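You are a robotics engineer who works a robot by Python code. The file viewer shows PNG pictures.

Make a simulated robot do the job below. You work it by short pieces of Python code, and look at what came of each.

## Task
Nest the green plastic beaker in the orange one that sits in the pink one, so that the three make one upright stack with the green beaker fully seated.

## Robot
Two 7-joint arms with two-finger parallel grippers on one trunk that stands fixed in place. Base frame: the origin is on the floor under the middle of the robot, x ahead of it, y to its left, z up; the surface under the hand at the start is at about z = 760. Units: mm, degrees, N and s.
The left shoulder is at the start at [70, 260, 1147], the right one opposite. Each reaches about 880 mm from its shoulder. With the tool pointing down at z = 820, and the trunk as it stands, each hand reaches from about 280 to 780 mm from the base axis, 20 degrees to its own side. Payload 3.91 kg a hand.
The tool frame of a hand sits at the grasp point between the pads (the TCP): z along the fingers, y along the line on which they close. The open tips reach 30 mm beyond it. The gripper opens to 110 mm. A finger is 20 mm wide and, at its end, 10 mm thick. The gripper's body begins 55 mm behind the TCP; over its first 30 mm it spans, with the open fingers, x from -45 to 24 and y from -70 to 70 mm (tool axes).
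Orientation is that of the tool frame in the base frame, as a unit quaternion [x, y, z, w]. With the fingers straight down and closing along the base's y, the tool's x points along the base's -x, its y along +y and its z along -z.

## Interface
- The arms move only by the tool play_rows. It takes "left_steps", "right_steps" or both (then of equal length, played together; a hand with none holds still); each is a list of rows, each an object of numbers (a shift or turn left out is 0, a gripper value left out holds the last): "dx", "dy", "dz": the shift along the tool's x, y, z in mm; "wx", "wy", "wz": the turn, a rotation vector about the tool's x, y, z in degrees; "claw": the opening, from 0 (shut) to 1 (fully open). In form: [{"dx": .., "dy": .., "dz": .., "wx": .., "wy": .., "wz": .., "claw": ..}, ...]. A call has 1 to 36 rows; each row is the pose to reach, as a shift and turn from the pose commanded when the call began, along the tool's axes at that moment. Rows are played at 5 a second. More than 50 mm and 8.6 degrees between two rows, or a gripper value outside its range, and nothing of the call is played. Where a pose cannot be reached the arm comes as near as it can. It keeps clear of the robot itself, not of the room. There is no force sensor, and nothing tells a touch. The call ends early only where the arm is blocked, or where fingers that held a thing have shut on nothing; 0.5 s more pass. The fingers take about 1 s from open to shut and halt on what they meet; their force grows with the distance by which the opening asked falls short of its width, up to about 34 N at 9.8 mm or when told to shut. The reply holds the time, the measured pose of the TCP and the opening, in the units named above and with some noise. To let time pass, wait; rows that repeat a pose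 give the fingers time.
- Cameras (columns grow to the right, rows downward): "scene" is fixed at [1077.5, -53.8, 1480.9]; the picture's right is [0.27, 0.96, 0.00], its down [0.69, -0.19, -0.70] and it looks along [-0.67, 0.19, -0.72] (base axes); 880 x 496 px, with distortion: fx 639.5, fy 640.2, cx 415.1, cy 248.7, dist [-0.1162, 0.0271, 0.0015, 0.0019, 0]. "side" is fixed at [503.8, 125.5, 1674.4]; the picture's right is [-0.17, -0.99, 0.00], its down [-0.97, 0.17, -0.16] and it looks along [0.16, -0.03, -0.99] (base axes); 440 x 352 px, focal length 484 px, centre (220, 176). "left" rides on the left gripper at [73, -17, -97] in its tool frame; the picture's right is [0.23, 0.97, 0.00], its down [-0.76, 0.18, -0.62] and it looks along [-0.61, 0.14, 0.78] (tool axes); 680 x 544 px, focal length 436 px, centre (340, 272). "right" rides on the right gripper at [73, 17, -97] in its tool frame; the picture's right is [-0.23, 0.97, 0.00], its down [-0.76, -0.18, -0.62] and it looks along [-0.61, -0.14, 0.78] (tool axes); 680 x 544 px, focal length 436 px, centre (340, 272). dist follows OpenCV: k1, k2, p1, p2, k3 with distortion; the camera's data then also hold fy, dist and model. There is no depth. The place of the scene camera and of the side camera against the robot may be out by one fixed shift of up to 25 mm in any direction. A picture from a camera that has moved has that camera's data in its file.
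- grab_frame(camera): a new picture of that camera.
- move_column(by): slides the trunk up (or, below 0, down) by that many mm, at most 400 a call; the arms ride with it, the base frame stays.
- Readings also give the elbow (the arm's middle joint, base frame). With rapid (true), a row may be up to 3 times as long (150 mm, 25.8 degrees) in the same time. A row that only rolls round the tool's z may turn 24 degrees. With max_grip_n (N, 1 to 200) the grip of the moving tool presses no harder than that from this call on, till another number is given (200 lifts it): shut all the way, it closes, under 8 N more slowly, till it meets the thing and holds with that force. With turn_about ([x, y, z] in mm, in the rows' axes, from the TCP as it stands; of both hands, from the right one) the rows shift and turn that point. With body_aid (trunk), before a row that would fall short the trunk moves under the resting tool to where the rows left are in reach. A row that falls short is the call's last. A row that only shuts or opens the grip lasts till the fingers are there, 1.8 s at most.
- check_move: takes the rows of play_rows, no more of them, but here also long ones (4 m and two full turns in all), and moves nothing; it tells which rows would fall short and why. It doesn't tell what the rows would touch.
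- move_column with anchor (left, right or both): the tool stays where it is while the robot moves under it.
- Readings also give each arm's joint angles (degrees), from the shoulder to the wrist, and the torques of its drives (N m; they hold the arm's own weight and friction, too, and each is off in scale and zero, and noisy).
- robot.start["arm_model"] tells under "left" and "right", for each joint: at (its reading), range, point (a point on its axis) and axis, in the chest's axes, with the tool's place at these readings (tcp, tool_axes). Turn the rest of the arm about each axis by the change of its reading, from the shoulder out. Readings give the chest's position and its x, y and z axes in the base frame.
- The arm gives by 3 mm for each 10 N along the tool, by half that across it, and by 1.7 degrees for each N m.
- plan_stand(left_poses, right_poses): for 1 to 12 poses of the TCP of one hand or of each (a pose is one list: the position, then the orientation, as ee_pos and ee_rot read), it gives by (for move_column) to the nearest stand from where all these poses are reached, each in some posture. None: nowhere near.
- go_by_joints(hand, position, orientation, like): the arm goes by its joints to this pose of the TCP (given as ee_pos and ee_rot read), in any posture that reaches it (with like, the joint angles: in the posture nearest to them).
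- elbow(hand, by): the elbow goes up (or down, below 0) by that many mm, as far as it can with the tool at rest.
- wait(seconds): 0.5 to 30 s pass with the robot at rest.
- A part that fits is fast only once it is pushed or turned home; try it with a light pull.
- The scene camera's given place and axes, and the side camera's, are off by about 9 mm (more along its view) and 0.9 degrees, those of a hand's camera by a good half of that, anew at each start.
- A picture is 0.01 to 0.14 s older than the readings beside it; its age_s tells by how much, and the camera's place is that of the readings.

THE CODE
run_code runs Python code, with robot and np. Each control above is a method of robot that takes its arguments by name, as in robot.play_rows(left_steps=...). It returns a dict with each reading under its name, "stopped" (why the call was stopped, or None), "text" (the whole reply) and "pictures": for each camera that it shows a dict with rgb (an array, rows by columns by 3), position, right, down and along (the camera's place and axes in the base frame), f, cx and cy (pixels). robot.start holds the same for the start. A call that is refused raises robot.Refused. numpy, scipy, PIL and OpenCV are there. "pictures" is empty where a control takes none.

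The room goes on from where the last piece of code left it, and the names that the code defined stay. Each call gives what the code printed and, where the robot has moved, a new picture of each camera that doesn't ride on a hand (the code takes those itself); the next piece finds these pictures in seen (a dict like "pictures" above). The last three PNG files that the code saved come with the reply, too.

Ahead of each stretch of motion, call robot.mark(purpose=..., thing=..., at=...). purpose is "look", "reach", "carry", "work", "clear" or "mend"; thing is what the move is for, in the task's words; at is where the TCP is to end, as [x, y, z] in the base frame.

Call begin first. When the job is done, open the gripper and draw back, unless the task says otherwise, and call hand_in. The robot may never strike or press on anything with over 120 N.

Request:
begin()

```text
The code runs in /workdir/runs/start0.
time_s: 0.0
left_ee_pos: [519.9, 362.0, 1115.4]
left_ee_rot: [0.0, 1.0, 0.0, 0.0]
left_grip_width: 109.9
left_joint angles: [137.9, 36.8, -127.6, 93.2, -83.6, 36.2, 135.8]
left_joint torques: [14.3, -9.32, 4.32, -4.29, 0.35, -0.31, -0.12]
left_elbow: [295.8, 467.6, 1371.0]
right_ee_pos: [629.2, -146.9, 1055.3]
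right_ee_rot: [0.0, 1.0, 0.0, 0.0]
right_grip_width: 110.0
right_joint angles: [117.5, 4.9, -117.9, 59.0, -83.6, 36.1, 139.2]
right_joint torques: [24.6, 2.45, 4.47, -3.64, -0.09, 0.02, -0.11]
right_elbow: [413.1, -262.6, 1312.3]
trunk travel left (down, up): [-657.0, 283.0]
chest position: [0.0, -0.2, 1147.5]
chest axes: [[1.0, -0.0002, -0.0002], [0.0002, 1.0, -0.0001], [0.0002, 0.0001, 1.0]]
at 0 s; pictures: scene, side
```

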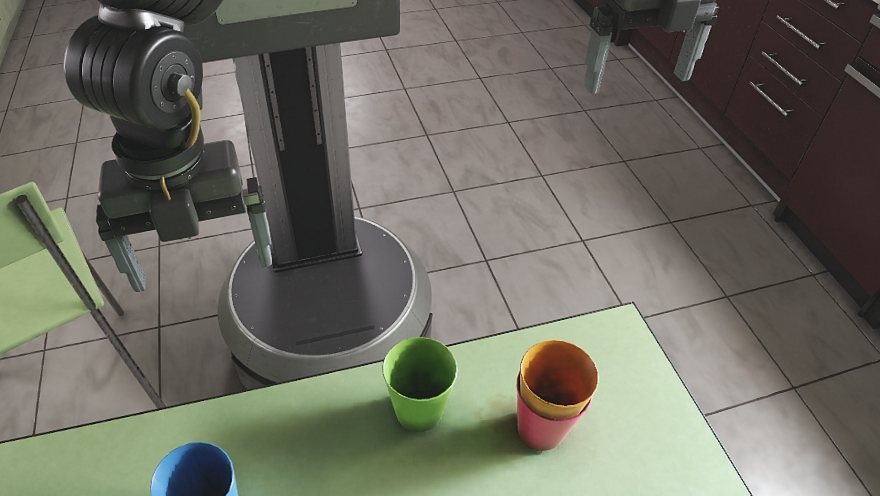

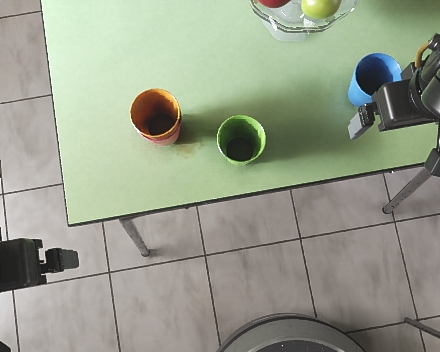

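```python
from PIL import Image
import cv2
print(robot.start.keys())
P=robot.start['pictures']
for k,v in P.items():
    print(k,{a:b for a,b in v.items() if a!='rgb'})
Image.fromarray(P['scene']['rgb']).crop((360,310,640,470)).resize((1400,800),Image.LANCZOS).save('a.png')
Image.fromarray(P['side']['rgb']).crop((110,70,290,180)).resize((1440,880),Image.LANCZOS).save('b.png')
r=robot.grab_frame(camera='left')
L0=r['pictures']['left']
print({a:b for a,b in L0.items() if a!='rgb'})
r=robot.grab_frame(camera='right')
R0=r['pictures']['right']
Image.fromarray(np.hstack([L0['rgb'],R0['rgb']])).save('c.png')
print(robot.start['arm_model'])
```

```text
dict_keys(['stopped', 'text', 'time_s', 'left_ee_pos', 'left_ee_rot', 'left_grip_width', 'left_joint angles', 'left_joint torques', 'left_elbow', 'right_ee_pos', 'right_ee_rot', 'right_grip_width', 'right_joint angles', 'right_joint torques', 'right_elbow', 'trunk travel left (down, up)', 'chest position', 'chest axes', 'pictures', 'arm_model'])
scene {'position': array([1077.5,  -53.8, 1480.9]), 'right': array([0.2674, 0.9636, 0.    ]), 'down': array([ 0.6925, -0.1922, -0.6954]), 'along': array([-0.67  ,  0.186 , -0.7187]), 'f': 639.5, 'cx': 415.1, 'cy': 248.7, 'fy': 640.2, 'dist': array([-0.1162,  0.0271,  0.0015,  0.0019,  0.    ]), 'model': 'radial', 'age_s': 0.078}
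right {'position': array([ 555.8, -129.5, 1152.4]), 'right': array([2.277e-01, 9.738e-01, 4.000e-04]), 'down': array([ 0.7622, -0.1785,  0.6222]), 'along': array([ 0.6059, -0.1413, -0.7828]), 'f': 436.1, 'cx': 340.0, 'cy': 272.0, 'age_s': 0.091}
left {'position': array([ 446.3,  344.5, 1211.4]), 'right': array([-0.2267,  0.9739, -0.0014]), 'down': array([0.7615, 0.1782, 0.6233]), 'along': array([ 0.6073,  0.1402, -0.782 ]), 'f': 436.1, 'cx': 340.0, 'cy': 272.0, 'age_s': 0.096}
side {'position': array([ 503.8,  125.5, 1674.4]), 'right': array([-0.1702, -0.9854,  0.    ]), 'down': array([-0.9723,  0.168 , -0.1623]), 'along': array([ 0.1599, -0.0276, -0.9867]), 'f': 483.6, 'cx': 220.0, 'cy': 176.0, 'age_s': 0.089}
{'position': array([ 446.3,  344.5, 1211.4]), 'right': array([-0.2267,  0.9739, -0.0014]), 'down': array([0.7615, 0.1782, 0.6233]), 'along': array([ 0.6073,  0.1402, -0.782 ]), 'f': 436.1, 'cx': 340.0, 'cy': 272.0, 'age_s': 0.096}
{'left': {'at': [137.92, 36.81, -127.6, 93.19, -83.65, 36.17, 135.79], 'range': [[-66.0, 170.0], [-23.0, 147.0], [-147.0, 147.0], [2.0, 144.0], [-84.0, 84.0], [-115.0, 115.0], [-172.0, 172.0]], 'point': [[69.8, 187.7, 0.1], [69.8, 260.0, 0.1], [130.7, 328.0, 67.6], [296.6, 467.1, 223.3], [486.3, 329.8, 220.8], [519.1, 361.7, 158.3], [519.1, 361.7, 103.3]], 'axis': [[0.0, -1.0, -0.0001], [-0.7424, -0.0001, 0.67], [-0.5364, -0.5991, -0.5944], [0.3432, 0.4886, -0.8022], [-0.5785, -0.5629, -0.5903], [-0.6974, 0.7166, 0.0002], [0.0, -0.0002, 1.0]], 'slides': [False, False, False, False, False, False, False], 'tcp': [519.1, 361.8, -31.7], 'tool_axes': [[-1.0, -0.0003, 0.0], [-0.0003, 1.0, 0.0002], [0.0, 0.0002, -1.0]]}, 'right': {'at': [117.47, 4.93, -117.9, 58.97, -83.65, 36.14, 139.25], 'range': [[-66.0, 170.0], [-23.0, 147.0], [-147.0, 147.0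], [2.0, 144.0], [-84.0, 84.0], [-115.0, 115.0], [-172.0, 172.0]], 'point': [[69.8, -187.9, 0.1], [69.8, -260.3, 0.1], [170.1, -270.0, 52.3], [413.0, -265.5, 162.3], [594.0, -117.1, 160.0], [628.7, -146.9, 97.4], [628.7, -146.9, 42.4]], 'axis': [[0.0, -1.0, -0.0001], [0.4615, 0.0001, -0.8871], [0.8838, -0.086, 0.4598], [-0.3722, 0.4662, 0.8026], [0.6113, -0.5276, 0.5899], [0.6529, 0.7574, 0.0007], [0.0007, 0.0004, -1.0]], 'slides': [False, False, False, False, False, False, False], 'tcp': [628.8, -146.8, -92.6], 'tool_axes': [[-1.0, 0.0002, -0.0007], [0.0002, 1.0, 0.0004], [0.0007, 0.0004, -1.0]]}}
at 0 s; pictures: a.png, b.png, c.png
```

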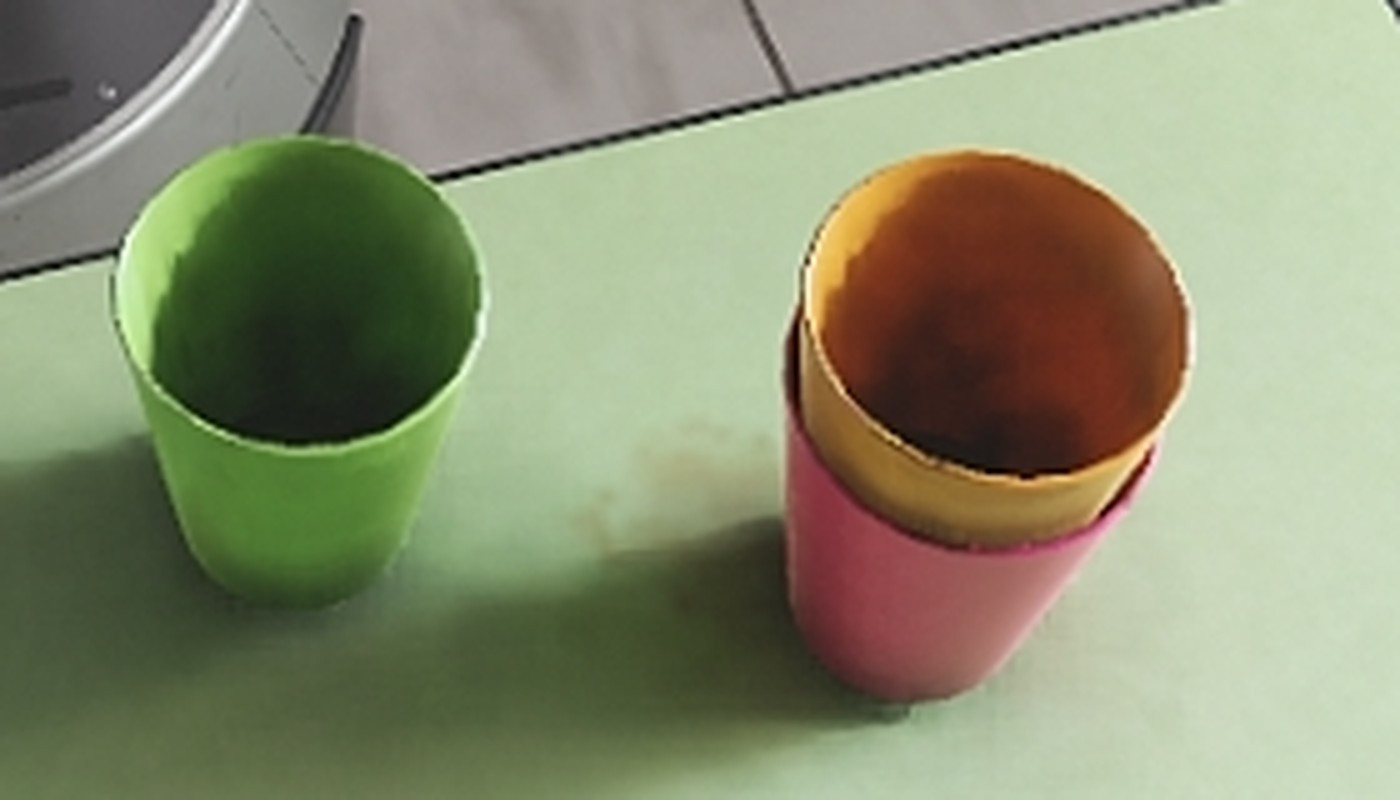

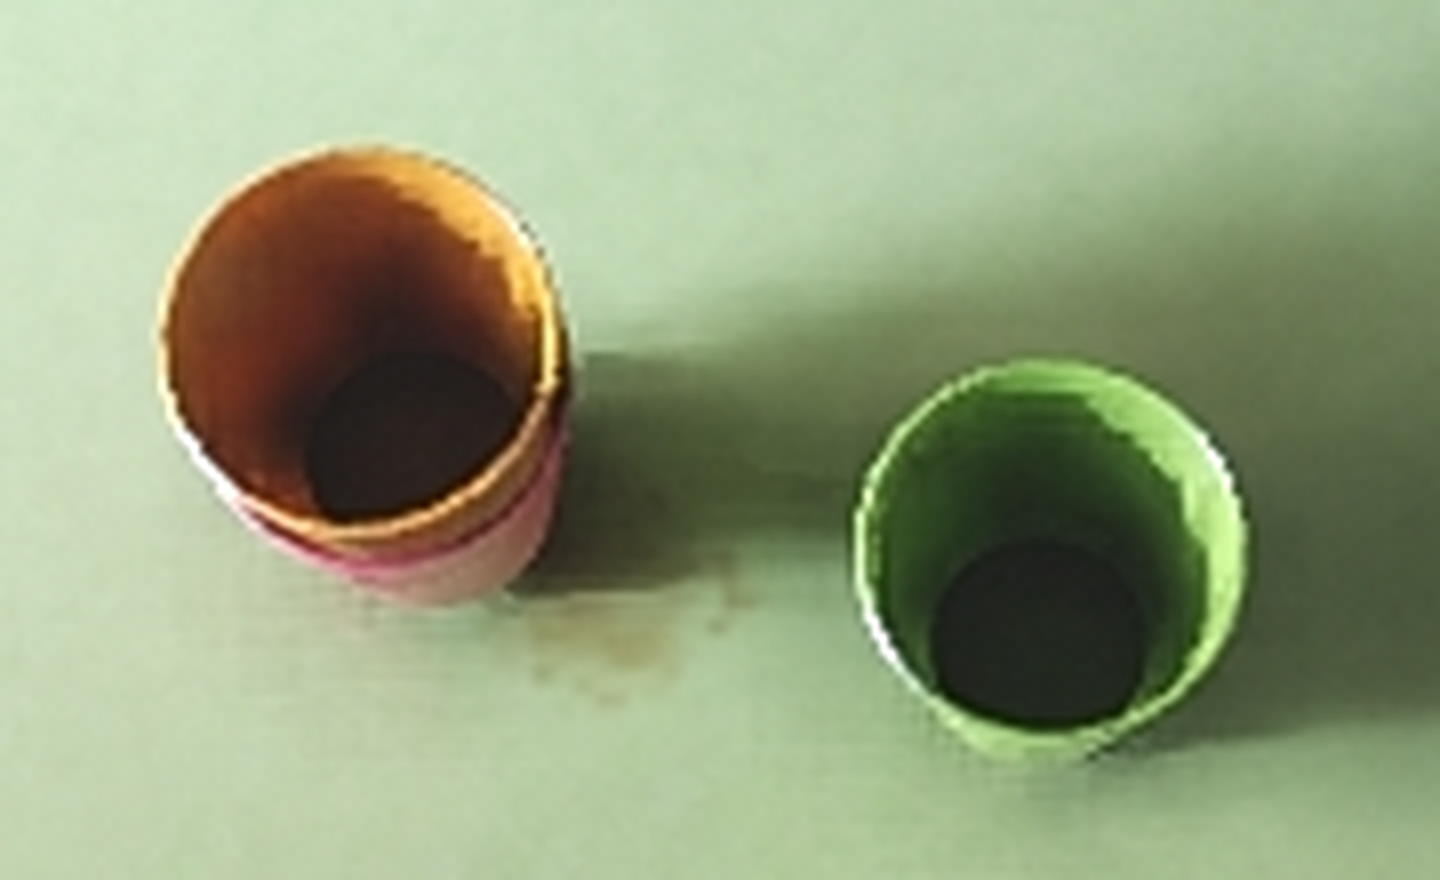

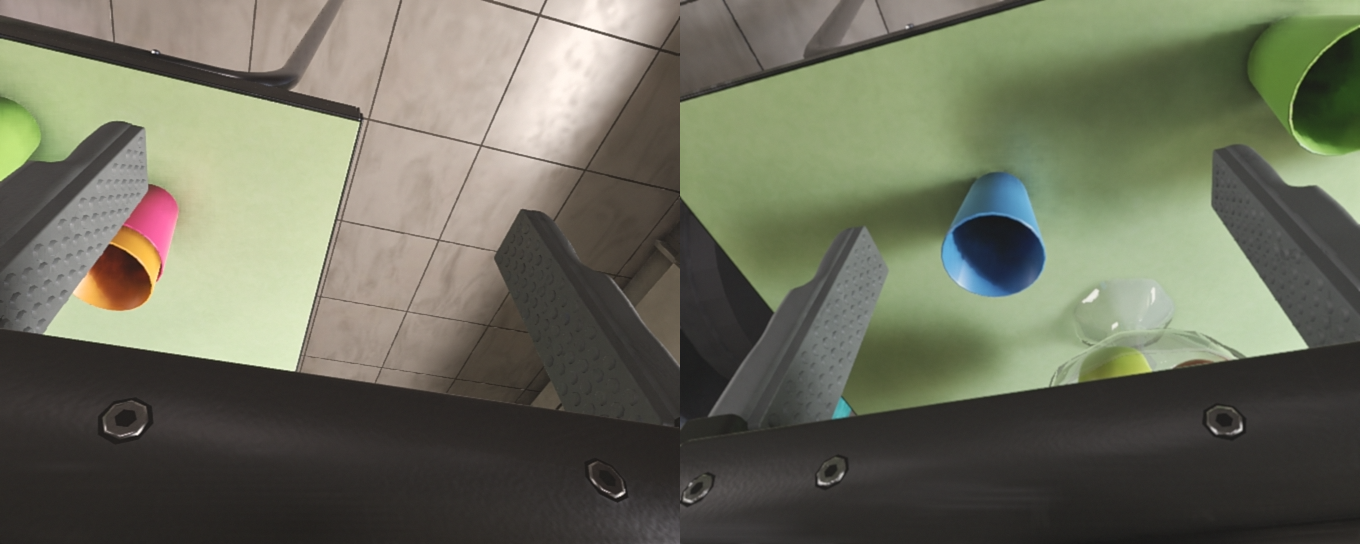

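```python
from scipy.optimize import least_squares
from scipy.spatial.transform import Rotation as Rot
def proj(c,X):
    X=np.atleast_2d(X)-c['position']
    x=X@c['right'];y=X@c['down'];z=X@c['along']
    x=x/z;y=y/z
    if 'dist' in c:
        k1,k2,p1,p2,k3=c['dist'];r2=x*x+y*y
        d=1+k1*r2+k2*r2**2+k3*r2**3
        x,y=x*d+2*p1*x*y+p2*(r2+2*x*x), y*d+p1*(r2+2*y*y)+2*p2*x*y
    return np.stack([c['f']*x+c['cx'],c.get('fy',c['f'])*y+c['cy']],1)
def ray(c,uv):
    uv=np.atleast_2d(np.array(uv,float))
    if 'dist' in c:
        K=np.array([[c['f'],0,c['cx']],[0,c['fy'],c['cy']],[0,0,1]])
        n=cv2.undistortPoints(uv.reshape(-1,1,2),K,np.array(c['dist'])).reshape(-1,2)
    else:
        n=(uv-[c['cx'],c['cy']])/c['f']
    return n[:,:1]*c['right']+n[:,1:]*c['down']+c['along']
def onz(c,uv,z):
    d=ray(c,uv);return c['position']+d*((z-c['position'][2])/d[:,2])[:,None]
def circ(p):
    A=np.c_[2*p[:,0],2*p[:,1],np.ones(len(p))];b=(p[:,:2]**2).sum(1)
    s=np.linalg.lstsq(A,b,rcond=None)[0];r=np.sqrt(s[2]+s[0]**2+s[1]**2)
    return s[0],s[1],r,np.std(np.hypot(p[:,0]-s[0],p[:,1]-s[1])-r)
S,D=P['scene'],P['side']
a2=lambda p:np.array(p)/5+[360,310]-0.5
b2=lambda p:np.array(p)/8+[110,70]-0.5
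gS=a2([(113,290),(140,210),(210,155),(305,134),(400,160),(465,220),(488,300),(465,375),(400,430),(305,455),(210,432),(140,370)])
oS=a2([(800,290),(830,210),(890,165),(970,149),(1060,170),(1150,240),(1195,340),(1165,420),(1100,468),(1020,484),(930,463),(840,390)])
gD=b2([(853,545),(880,460),(950,385),(1050,358),(1150,388),(1220,455),(1250,545),(1220,650),(1150,718),(1050,745),(950,718),(880,645)])
oD=b2([(158,345),(190,245),(270,170),(360,145),(460,170),(530,240),(562,350),(530,445),(460,510),(360,541),(260,510),(190,445)])
for n,s,d in(('g',gS,gD),('o',oS,oD)):
    for z in range(850,931,10):
        print(n,z,np.round(circ(onz(S,s,z)),1),np.round(circ(onz(D,d,z)),1))
print('corner')
for z in (740,750,760,770,780):
    print(z,onz(S,[(633,303)],z).round(1),onz(D,[(68,225)],z).round(1),onz(L0,[(360,120)],z).round(1))
Image.fromarray(L0['rgb']).crop((0,80,240,330)).resize((1200,1250),Image.LANCZOS).save('a.png')
Image.fromarray(R0['rgb']).crop((540,0,680,170)).resize((980,1190),Image.LANCZOS).save('b.png')
```

```text
g 850 [6.759e+02 6.320e+01 4.390e+01 3.000e-01] [6.971e+02 5.510e+01 4.320e+01 3.000e-01]
g 860 [6.823e+02 6.140e+01 4.320e+01 3.000e-01] [6.947e+02 5.590e+01 4.260e+01 3.000e-01]
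g 870 [6.887e+02 5.950e+01 4.250e+01 3.000e-01] [6.924e+02 5.680e+01 4.210e+01 3.000e-01]
g 880 [6.95e+02 5.77e+01 4.18e+01 3.00e-01] [6.90e+02 5.76e+01 4.16e+01 3.00e-01]
g 890 [7.014e+02 5.580e+01 4.110e+01 3.000e-01] [6.877e+02 5.850e+01 4.110e+01 3.000e-01]
g 900 [7.078e+02 5.400e+01 4.040e+01 3.000e-01] [6.853e+02 5.930e+01 4.060e+01 3.000e-01]
g 910 [7.141e+02 5.210e+01 3.970e+01 3.000e-01] [6.83e+02 6.02e+01 4.00e+01 3.00e-01]
g 920 [7.205e+02 5.020e+01 3.900e+01 3.000e-01] [6.807e+02 6.100e+01 3.950e+01 3.000e-01]
g 930 [7.269e+02 4.840e+01 3.830e+01 3.000e-01] [6.783e+02 6.190e+01 3.900e+01 3.000e-01]
o 850 [7.258e+02 2.176e+02 4.560e+01 6.000e-01] [7.698e+02 1.968e+02 4.450e+01 5.000e-01]
o 860 [7.314e+02 2.133e+02 4.480e+01 6.000e-01] [7.666e+02 1.959e+02 4.400e+01 5.000e-01]
o 870 [7.37e+02 2.09e+02 4.41e+01 6.00e-01] [7.633e+02 1.950e+02 4.340e+01 5.000e-01]
o 880 [7.426e+02 2.046e+02 4.340e+01 5.000e-01] [7.601e+02 1.942e+02 4.290e+01 5.000e-01]
o 890 [7.481e+02 2.003e+02 4.270e+01 5.000e-01] [7.569e+02 1.933e+02 4.230e+01 5.000e-01]
o 900 [7.537e+02 1.960e+02 4.200e+01 5.000e-01] [7.536e+02 1.924e+02 4.180e+01 5.000e-01]
o 910 [7.593e+02 1.917e+02 4.120e+01 5.000e-01] [7.504e+02 1.916e+02 4.130e+01 4.000e-01]
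o 920 [7.649e+02 1.874e+02 4.050e+01 5.000e-01] [7.472e+02 1.907e+02 4.070e+01 4.000e-01]
o 930 [7.704e+02 1.831e+02 3.980e+01 5.000e-01] [7.440e+02 1.898e+02 4.020e+01 4.000e-01]
corner
740 [[584.  423.9 740. ]] [[610.8 404.1 740. ]] [[602.7 402.4 740. ]]
750 [[590.7 417.5 750. ]] [[609.7 401.2 750. ]] [[599.4 401.2 750. ]]
760 [[597.3 411.  760. ]] [[608.5 398.2 760. ]] [[596.  399.9 760. ]]
770 [[604.  404.6 770. ]] [[607.4 395.2 770. ]] [[592.7 398.7 770. ]]
780 [[610.6 398.1 780. ]] [[606.2 392.2 780. ]] [[589.4 397.5 780. ]]
at 0 s; pictures: a.png, b.png
```

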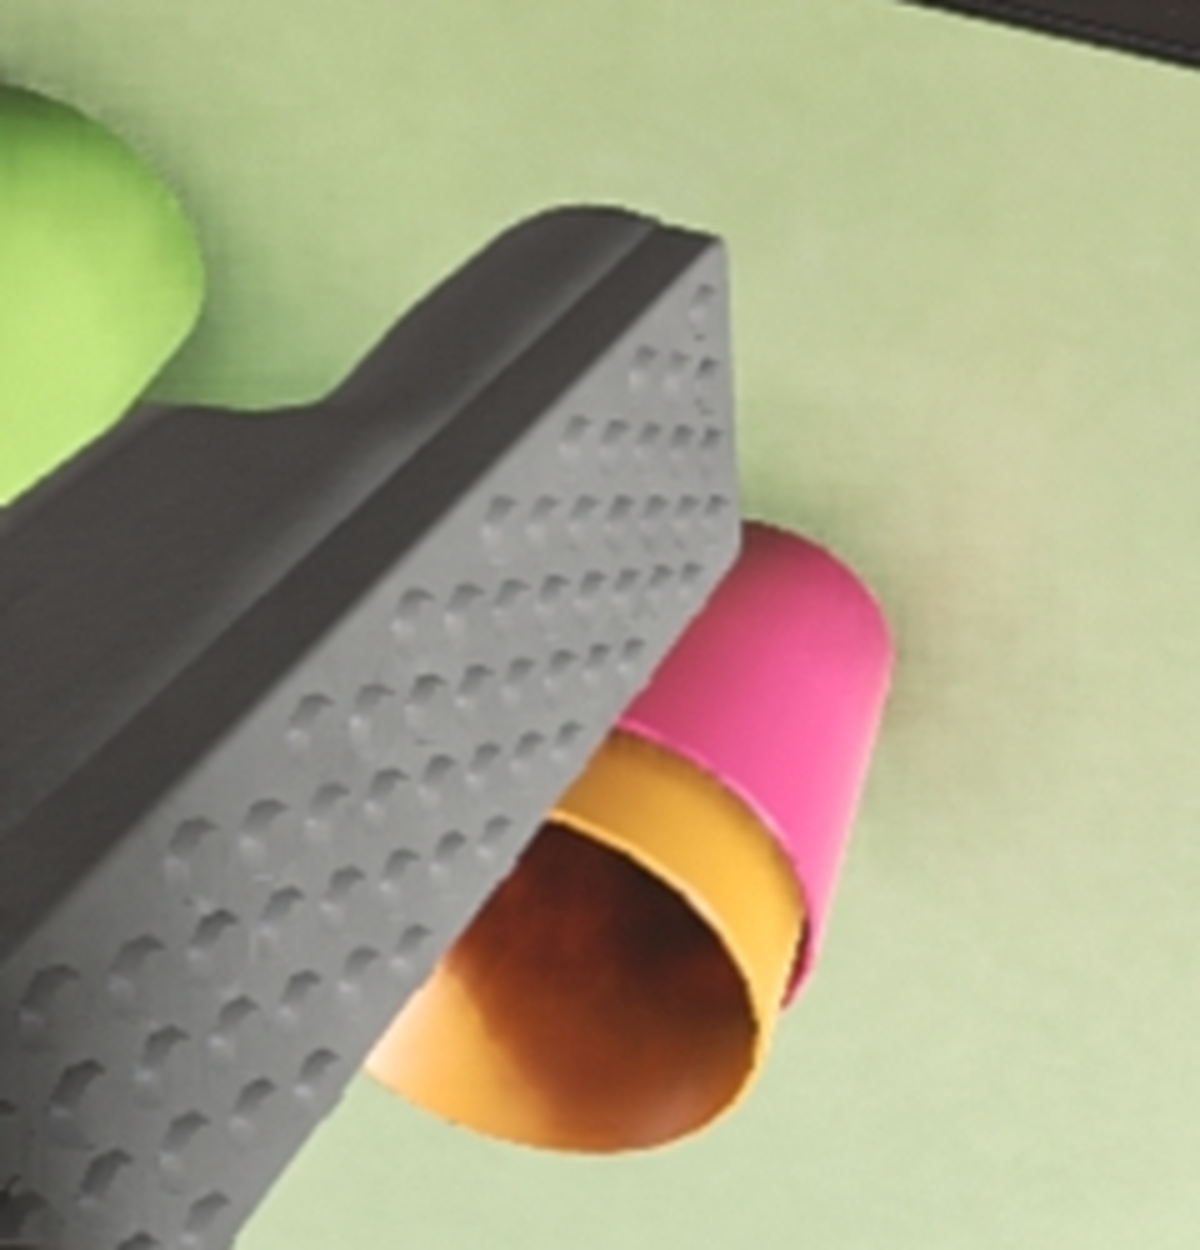

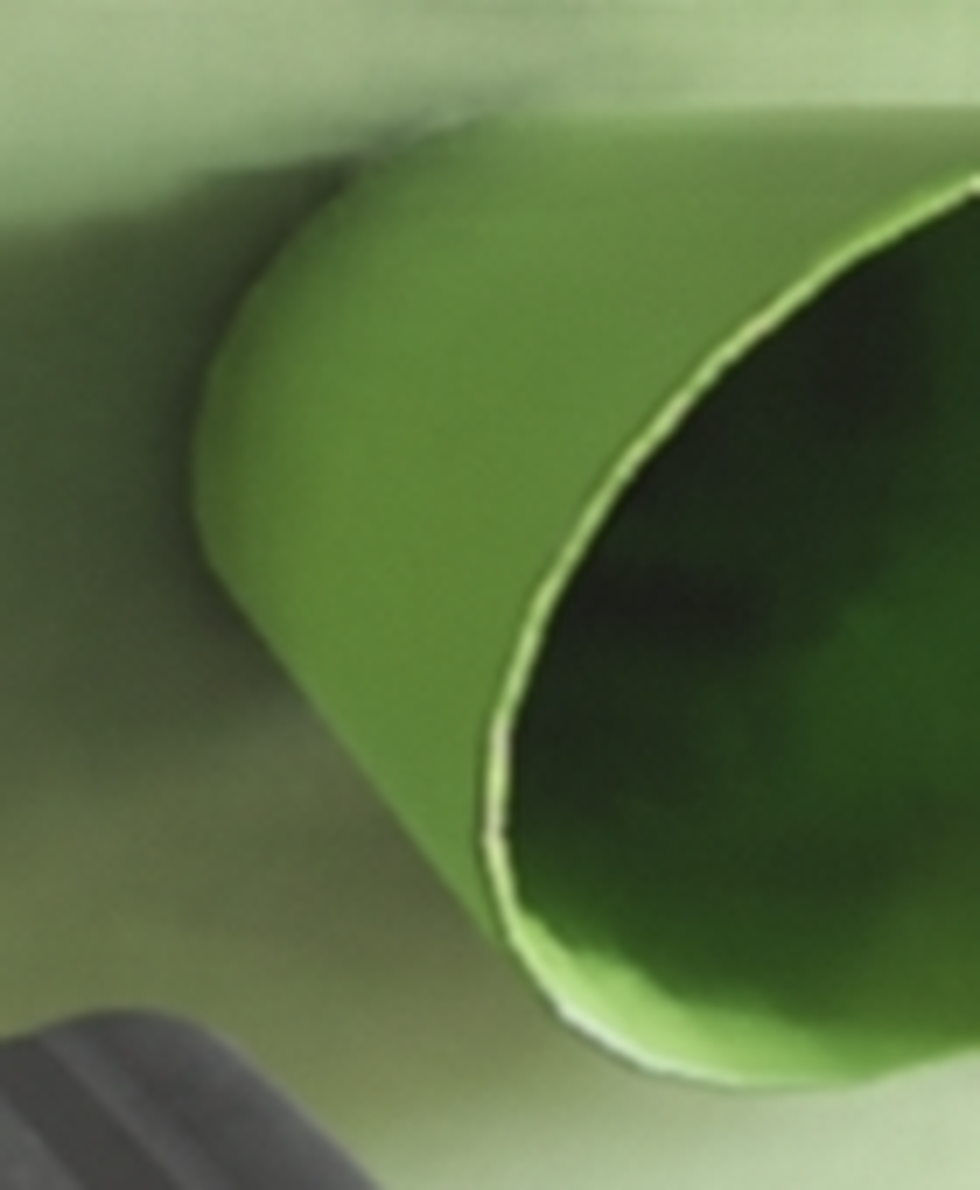

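```python
np.set_printoptions(suppress=True,precision=2,linewidth=150)
oL=np.array([(555,810),(650,855),(720,920),(760,1000),(755,1080),(700,1135),(600,1155),(480,1135),(375,1080)])/5+[0,80]-.5
gR=np.array([(970,178),(830,265),(700,370),(610,480),(530,605),(490,730),(482,850),(505,945),(560,1020),(650,1075),(780,1093)])/7+[540,0]-.5
pL=np.array([(620,715),(720,765),(780,830),(812,900),(815,960),(790,1003)])/5+[0,80]-.5
for z in range(850,921,10):
    print(z,np.round(circ(onz(L0,oL,z)),1),np.round(circ(onz(R0,gR,z)),1),np.round(circ(onz(L0,pL,z)),1))
pbL=np.array([(745,520),(800,535),(850,570),(880,610),(892,655)])/5+[0,80]-.5
gbL=np.array([(0,83),(70,107),(140,160),(190,225),(204,280),(195,325)])/5+[0,80]-.5
gbR=np.array([(480,118),(400,150),(320,210),(245,295),(200,395),(193,480),(210,560)])/7+[540,0]-.5
gbS=a2([(190,555),(215,585),(260,604),(300,607),(345,597),(385,570),(402,545)])
pbS=a2([(790,605),(810,650),(850,685),(910,701),(960,693),(990,670)])
for z in (750,760,770):
    print(z,'p',np.round(circ(onz(L0,pbL,z)),1),np.round(circ(onz(S,pbS,z)),1),'g',np.round(circ(onz(L0,gbL,z)),1),np.round(circ(onz(R0,gbR,z)),1),np.round(circ(onz(S,gbS,z)),1))
pS=a2([(783,370),(795,435),(850,500),(920,542),(1000,555),(1080,540),(1135,500),(1160,450)])
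for z in (870,880):print(np.round(circ(onz(S,pS,z)),1))
```

```text
850 [790.3 165.   50.3   0.3] [692.6  71.3  44.4   0.2] [759.7 180.6  46.    0.3]
860 [780.8 170.   48.9   0.3] [688.1  64.7  42.9   0.2] [751.1 185.2  44.7   0.3]
870 [771.3 175.   47.5   0.2] [683.5  58.   41.4   0.2] [742.4 189.7  43.5   0.3]
880 [761.8 179.9  46.1   0.2] [679.   51.4  40.    0.1] [733.7 194.2  42.2   0.3]
890 [752.2 184.9  44.7   0.2] [674.5  44.7  38.5   0.1] [725.  198.8  40.9   0.3]
900 [742.7 189.9  43.3   0.2] [670.   38.1  37.    0.1] [716.4 203.3  39.7   0.3]
910 [733.2 194.8  41.9   0.2] [665.4  31.5  35.6   0.1] [707.7 207.8  38.4   0.3]
920 [723.7 199.8  40.5   0.2] [660.9  24.8  34.1   0.1] [699.  212.4  37.1   0.3]
750 p [756.9 183.3  30.1   0.1] [742.8 202.   28.3   0.1] g [690.5  37.3  30.9   0.2] [690.   67.7  29.3   0.2] [673.9  61.9  30.8   0.2]
760 p [750.2 186.8  29.5   0.1] [747.4 198.5  27.9   0.1] g [685.2  44.   30.3   0.2] [686.7  62.8  28.6   0.2] [679.4  60.3  30.4   0.2]
770 p [743.4 190.3  28.8   0.1] [752.  195.   27.5   0.1] g [679.9  50.6  29.6   0.2] [683.4  57.9  27.9   0.2] [684.9  58.8  30.    0.2]
[753.6 196.1  42.5   0.3]
[758.9 192.   41.8   0.3]
at 0 s; pictures: none, as the robot has not moved
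```

```python
from scipy.spatial.transform import Slerp
def ori(tilt,yaw):
    return Rot.from_euler('z',yaw,degrees=True)*Rot.from_euler('y',-tilt,degrees=True)*Rot.from_quat([0,1,0,0])
def rows(p0,R0_,poses,claws=None):
    out=[]
    for i,(p,R) in enumerate(poses):
        d=R0_.inv().apply(np.array(p)-p0);w=(R0_.inv()*R).as_rotvec(degrees=True)
        o=dict(dx=d[0],dy=d[1],dz=d[2],wx=w[0],wy=w[1],wz=w[2]);o={k:float(v) for k,v in o.items()}
        if claws is not None and claws[i] is not None:o['claw']=float(claws[i])
        out.append(o)
    return out
cp=np.array([519.5,361.9,1115.5]);cR=Rot.from_quat([0,1,0,0])
for tilt,yaw in((0,0),(20,-10),(30,-10),(40,-10),(30,-20)):
    R=ori(tilt,yaw);z=R.apply([0,0,1])
    g=np.array([683,56,872])-14*z;o=np.array([743,191,925])-14*z
    ps=[(g-70*z,R),(g,R),(g+[0,0,150],R),(o+[0,0,110],R),(o,R),(o-80*z,R)]
    print(tilt,yaw,robot.check_move(left_steps=rows(cp,cR,ps))['text'])
im=P['side']['rgb'][70:180,110:290]/255.
Image.fromarray((np.clip(im**0.5*1.3,0,1)*255).astype('uint8')).resize((1440,880),Image.LANCZOS).save('b.png')
```

```text
0 0 left hand would fall short: row 1, 3, 4, 5, 6 (row 1: joint 3 at its end (1 is at the shoulder); short by 5.0 mm and 0.0 degrees; another posture of the arm reaches the last pose; with body_aid the robot looks for a place from which the rows are in reach)
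20 -10 every row is in reach
30 -10 every row is in reach
40 -10 every row is in reach
30 -20 every row is in reach
at 0 s; pictures: scene, side, b.png
```

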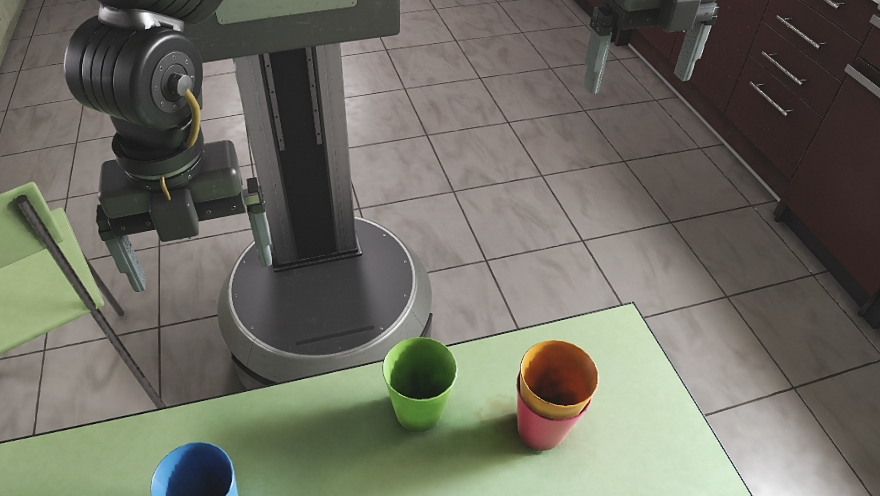

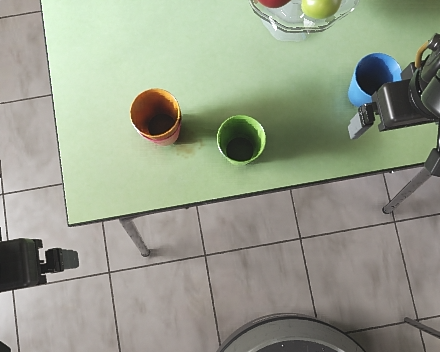

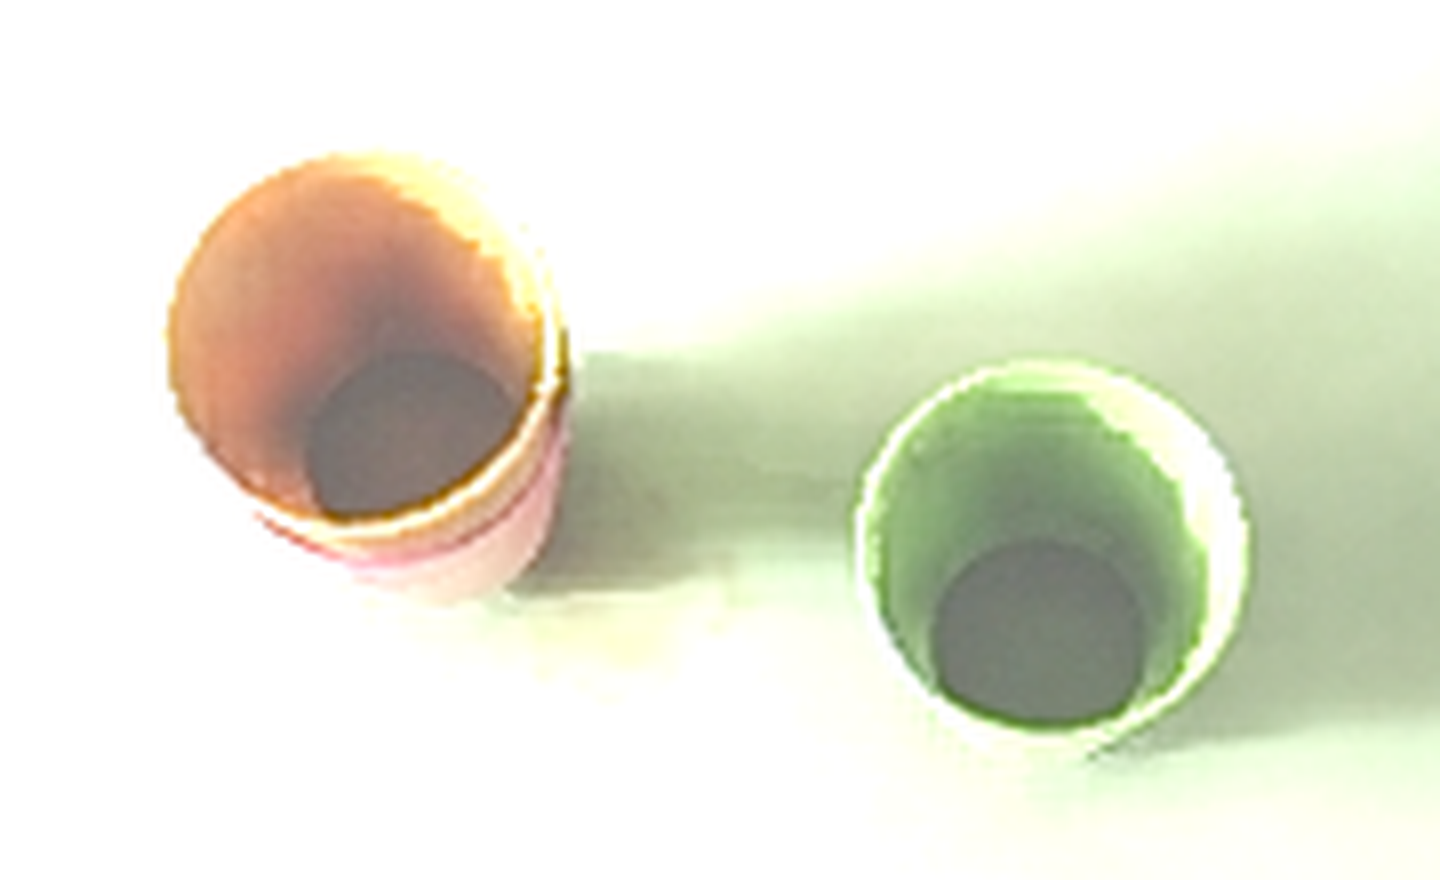

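```python
def bez(pts,t):
    pts=[np.array(p,float) for p in pts]
    while len(pts)>1: pts=[a*(1-t)+b*t for a,b in zip(pts[:-1],pts[1:])]
    return pts[0]
def curve(pts,Ra,Rb,n):
    ts=np.linspace(0,1,400);C=np.array([bez(pts,t) for t in ts])
    s=np.r_[0,np.cumsum(np.linalg.norm(np.diff(C,axis=0),axis=1))];s/=s[-1]
    sl=Slerp([0,1],Rot.concatenate([Ra,Rb]));out=[]
    for i in range(1,n+1):
        u=i/n;u=u*u*(3-2*u)
        out.append((np.array([np.interp(u,s,C[:,k]) for k in range(3)]),sl(u)))
    return out
def play(poses,claws=None,**kw):
    global cp,cR
    r=robot.play_rows(left_steps=rows(cp,cR,poses,claws),**kw)
    cp,cR=np.array(poses[-1][0],float),poses[-1][1]
    print(r['stopped'],r['left_ee_pos'],r['left_ee_rot'],r['left_grip_width'],r['left_joint angles'],r['left_joint torques'],'cmd',cp,cR.as_quat().round(4).tolist(),r['chest position'])
    return r
RG=ori(25,-10);zG=RG.apply([0,0,1])
g=np.array([683,56,872])-14*zG
pre=g-65*zG
ps=curve([cp,[585,130,1075],pre-55*zG,pre],cR,RG,16)
chk=robot.check_move(left_steps=rows(cp,cR,ps))['text'];print(chk)
if 'every row' in chk:
    robot.mark(purpose='reach',thing='green plastic beaker',at=g.tolist())
    r=play(ps)
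    r=robot.grab_frame(camera='left');L1=r['pictures']['left']
    Image.fromarray(L1['rgb']).resize((1360,1088),Image.LANCZOS).save('a.png')
```

```text
every row is in reach
None [650.7, 61.5, 941.4] [0.084, 0.973, -0.02, 0.215] 109.9 [108.8, 6.7, -116.6, 83.8, -58.1, -2.0, 158.6] [18.16, 0.43, 5.17, -3.3, 0.67, -0.83, -0.07] cmd [650.12  61.8  943.6 ] [0.0851, 0.9726, -0.0189, 0.2156] [0.2, -0.2, 1147.2]
at 4 s; pictures: scene, side, a.png
```

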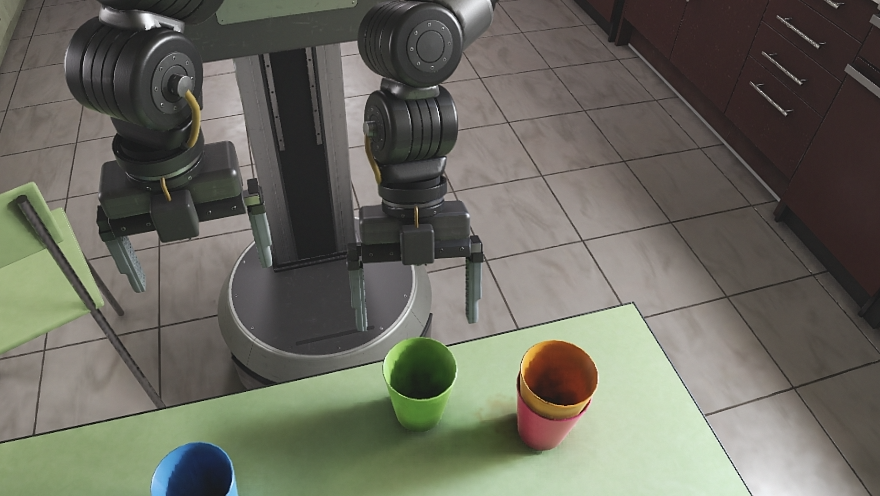

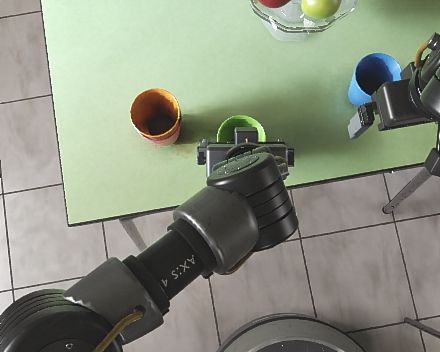

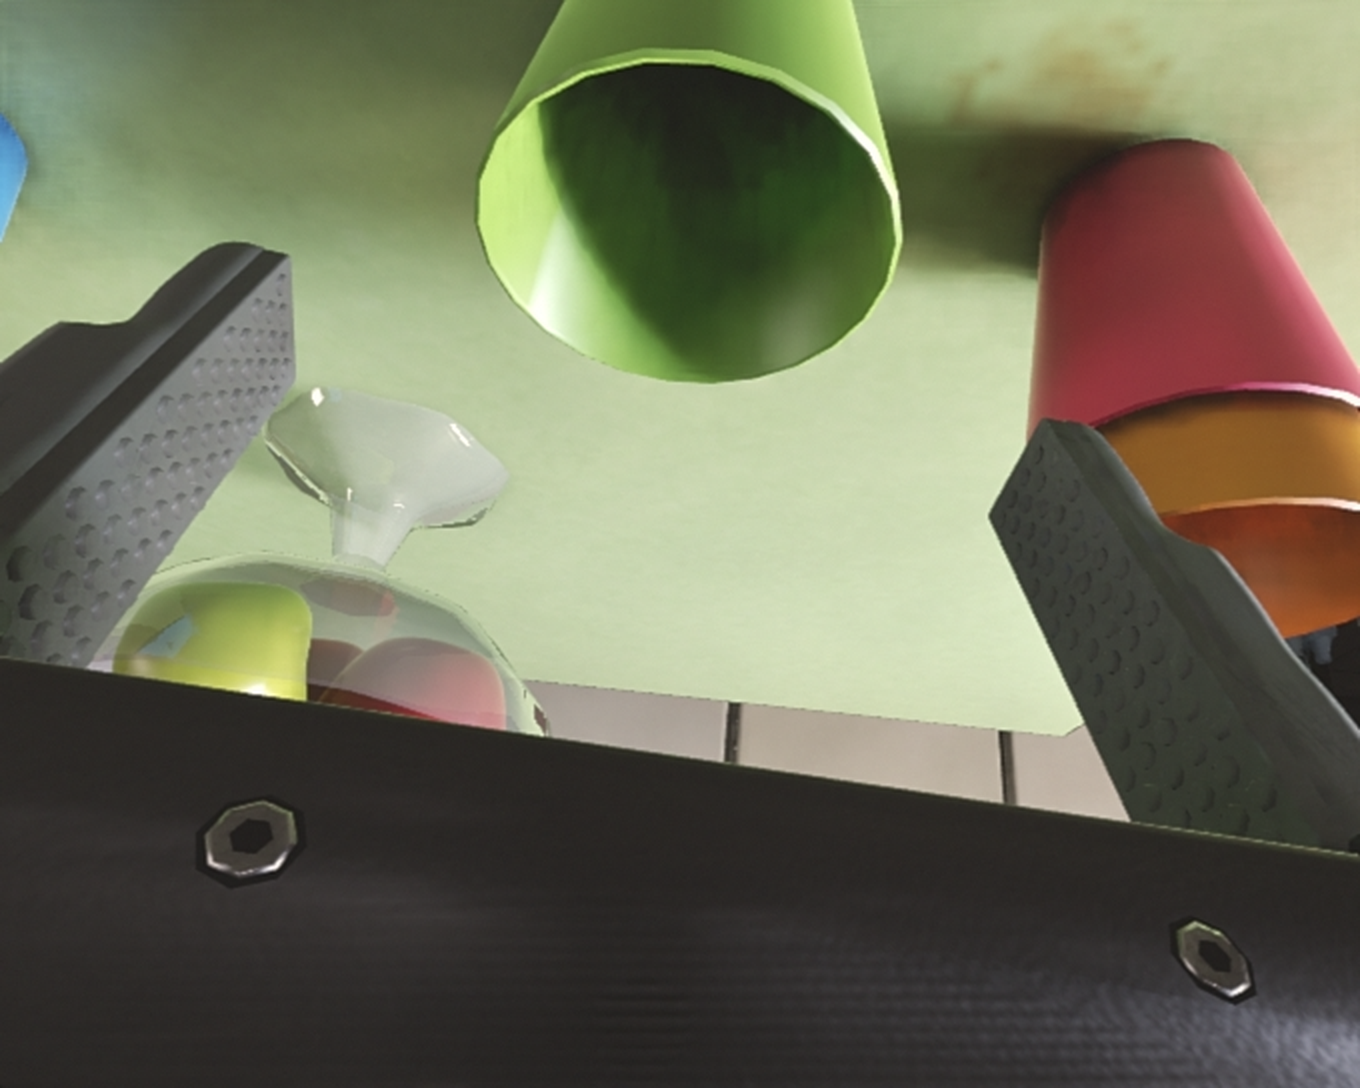

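```python
st1=r;S1=seen['scene'];D1=seen['side']
h2=lambda p:np.array(p)/2-0.5
gL1=h2([(475,215),(480,172),(495,133),(530,97),(580,66),(645,49),(710,50),(775,69),(835,102),(875,143),(898,192),(903,238),(893,283),(866,320),(828,349),(785,370),(737,381),(688,382),(640,374),(595,359),(552,333),(515,300),(488,260)])
oL1=h2([(1165,514),(1210,504),(1260,498),(1310,498),(1355,503),(1290,637),(1325,627),(1355,614)])
pL1=h2([(1095,421),(1140,402),(1200,388),(1260,382),(1310,383),(1355,393)])
pbL1=h2([(1043,225),(1058,195),(1090,168),(1130,147),(1170,139),(1205,142),(1230,155)])
for z in (860,865,870,875,880):print(z,np.round(circ(onz(L1,gL1,z)),1))
p1=np.array(r['left_ee_pos']);R1=Rot.from_quat(r['left_ee_rot']);print(p1)
tips=np.array([[10,-55,30],[-10,-55,30],[10,55,30],[-10,55,30]])
print((proj(L1,p1+R1.apply(tips))+.5)*2)
print(proj(S1,p1+R1.apply(tips)))
Image.fromarray(S1['rgb']).crop((335,230,495,350)).resize((1280,960),Image.LANCZOS).save('a.png')
```

```text
860 [677.3  55.3  44.1   0.2]
865 [672.4  55.6  42.5   0.2]
870 [667.5  55.9  40.9   0.2]
875 [662.6  56.2  39.3   0.2]
880 [657.7  56.5  37.7   0.2]
Traceback (most recent call last):
  File "code6", line 9, in <module>
    p1=np.array(r['left_ee_pos']);R1=Rot.from_quat(r['left_ee_rot']);print(p1)
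                ~^^^^^^^^^^^^^^^
KeyError: 'left_ee_pos'
at 4 s; pictures: none, as the robot has not moved
```

```python
print(r.keys(),r['text'])
p1=np.array([650.7,61.5,941.4]);R1=Rot.from_quat([0.084,0.973,-0.02,0.215])
print(R1.inv().apply(L1['position']-p1))
tips=np.array([[10,-55,30],[-10,-55,30],[10,55,30],[-10,55,30]])
print((proj(L1,p1+R1.apply(tips))+.5)*2)
print((proj(S1,p1+R1.apply(tips))-[335,230]+.5)*8)
Image.fromarray(S1['rgb']).crop((335,230,495,350)).resize((1280,960),Image.LANCZOS).save('a.png')
for i in range(4):
    c=robot.grab_frame(camera='left')['pictures']['left'];print(c['position'],c['along'])
Image.fromarray(c['rgb']).resize((1360,1088),Image.LANCZOS).save('b.png')
```

```text
dict_keys(['stopped', 'text', 'taken', 'pictures']) taken
[ 73.58 -17.08 -96.46]
[[ 343.51  299.43]
 [ 344.5   412.09]
 [1011.87  440.99]
 [ 961.93  532.01]]
[[ 232.48  768.71]
 [ 234.8   837.43]
 [1014.25  709.28]
 [1037.04  775.73]]
[542.   63.3 997.9] [ 0.89 -0.01 -0.45]
[542.   63.3 997.9] [ 0.89 -0.01 -0.45]
[542.   63.3 997.9] [ 0.89 -0.01 -0.45]
[542.   63.3 997.9] [ 0.89 -0.01 -0.45]
at 4 s; pictures: a.png, b.png
```

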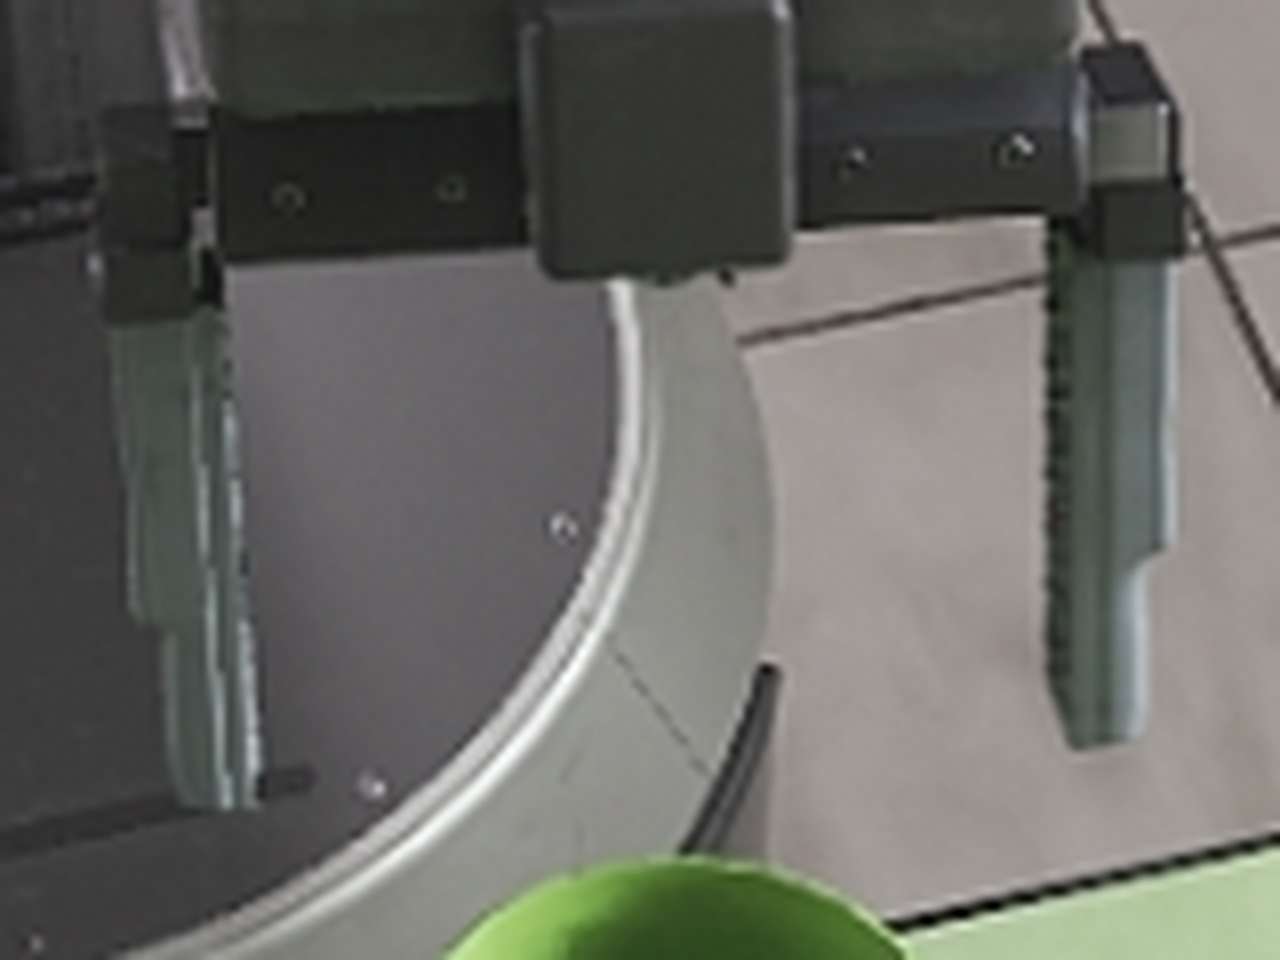

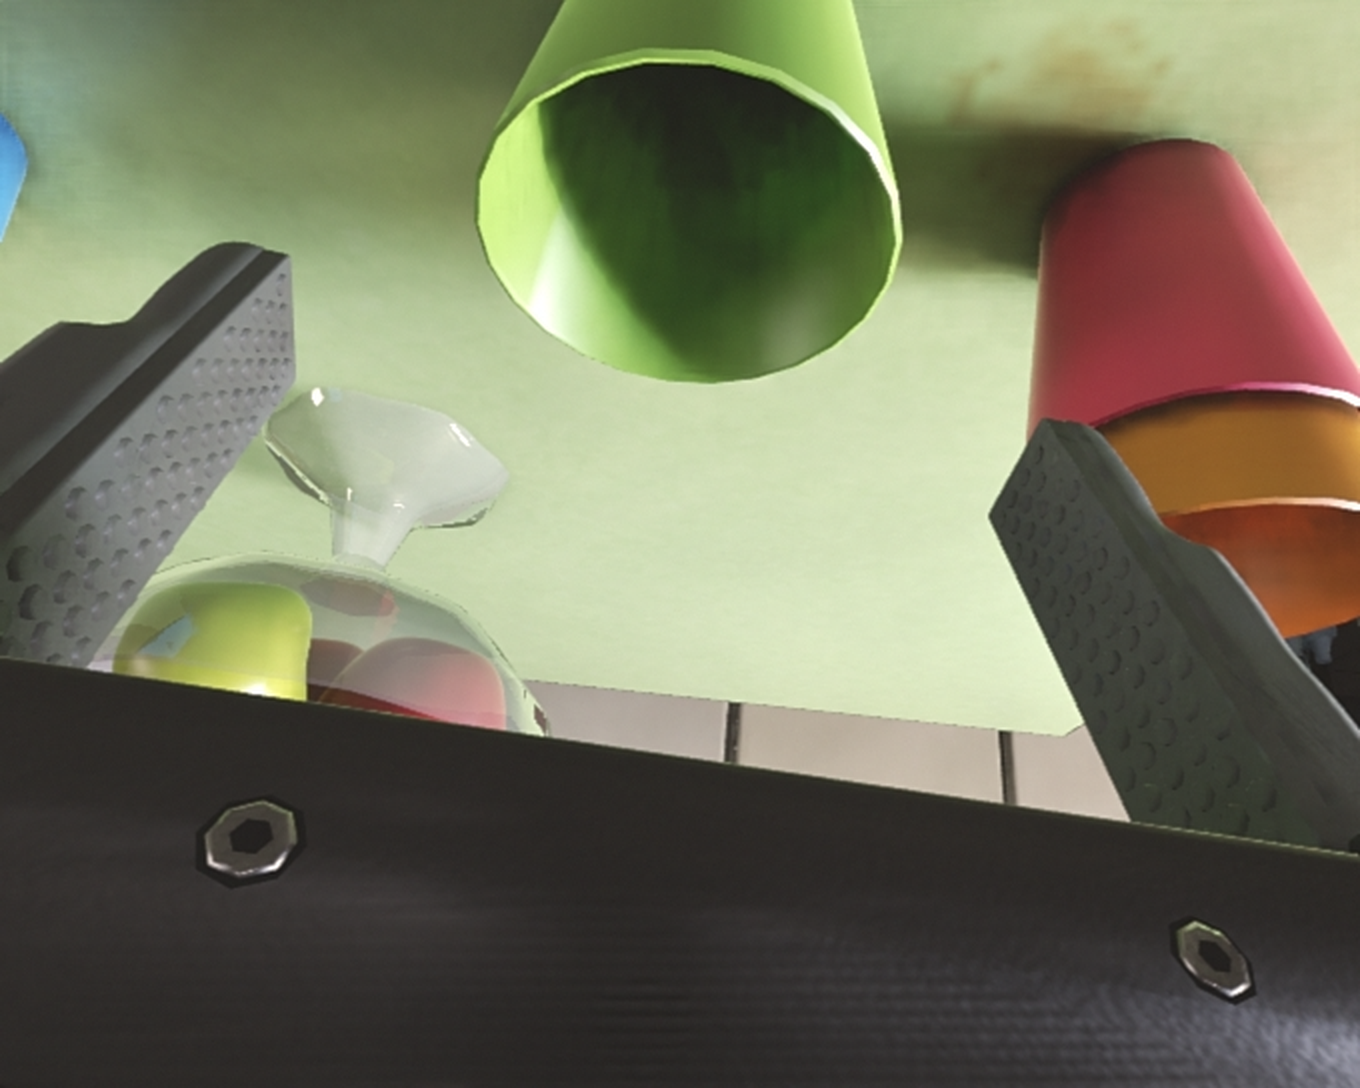

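```python
A=Image.fromarray(S['rgb']).crop((90,170,290,300)).resize((1200,780),Image.LANCZOS);A.save('a.png')
B=Image.fromarray(S['rgb']).crop((570,0,730,110)).resize((1280,880),Image.LANCZOS);B.save('b.png')
Image.fromarray(R0['rgb']).resize((1360,1088),Image.LANCZOS).save('c.png')
Rd=Rot.from_quat([0,1,0,0])
pl0=np.array([519.4,361.7,1115.4]);pr0=np.array([629.0,-146.8,1055.2])
print((proj(S,pr0+Rd.apply(tips))-[90,170]+.5)*6)
print((proj(S,pl0+Rd.apply(tips))-[570,0]+.5)*8)
```

```text
[[ 317.43  648.32]
 [ 314.78  739.69]
 [ 988.79  516.15]
 [1000.71  602.94]]
[[111.68 701.39]
 [174.47 774.32]
 [764.94 610.12]
 [836.53 679.07]]
at 4 s; pictures: a.png, b.png, c.png
```

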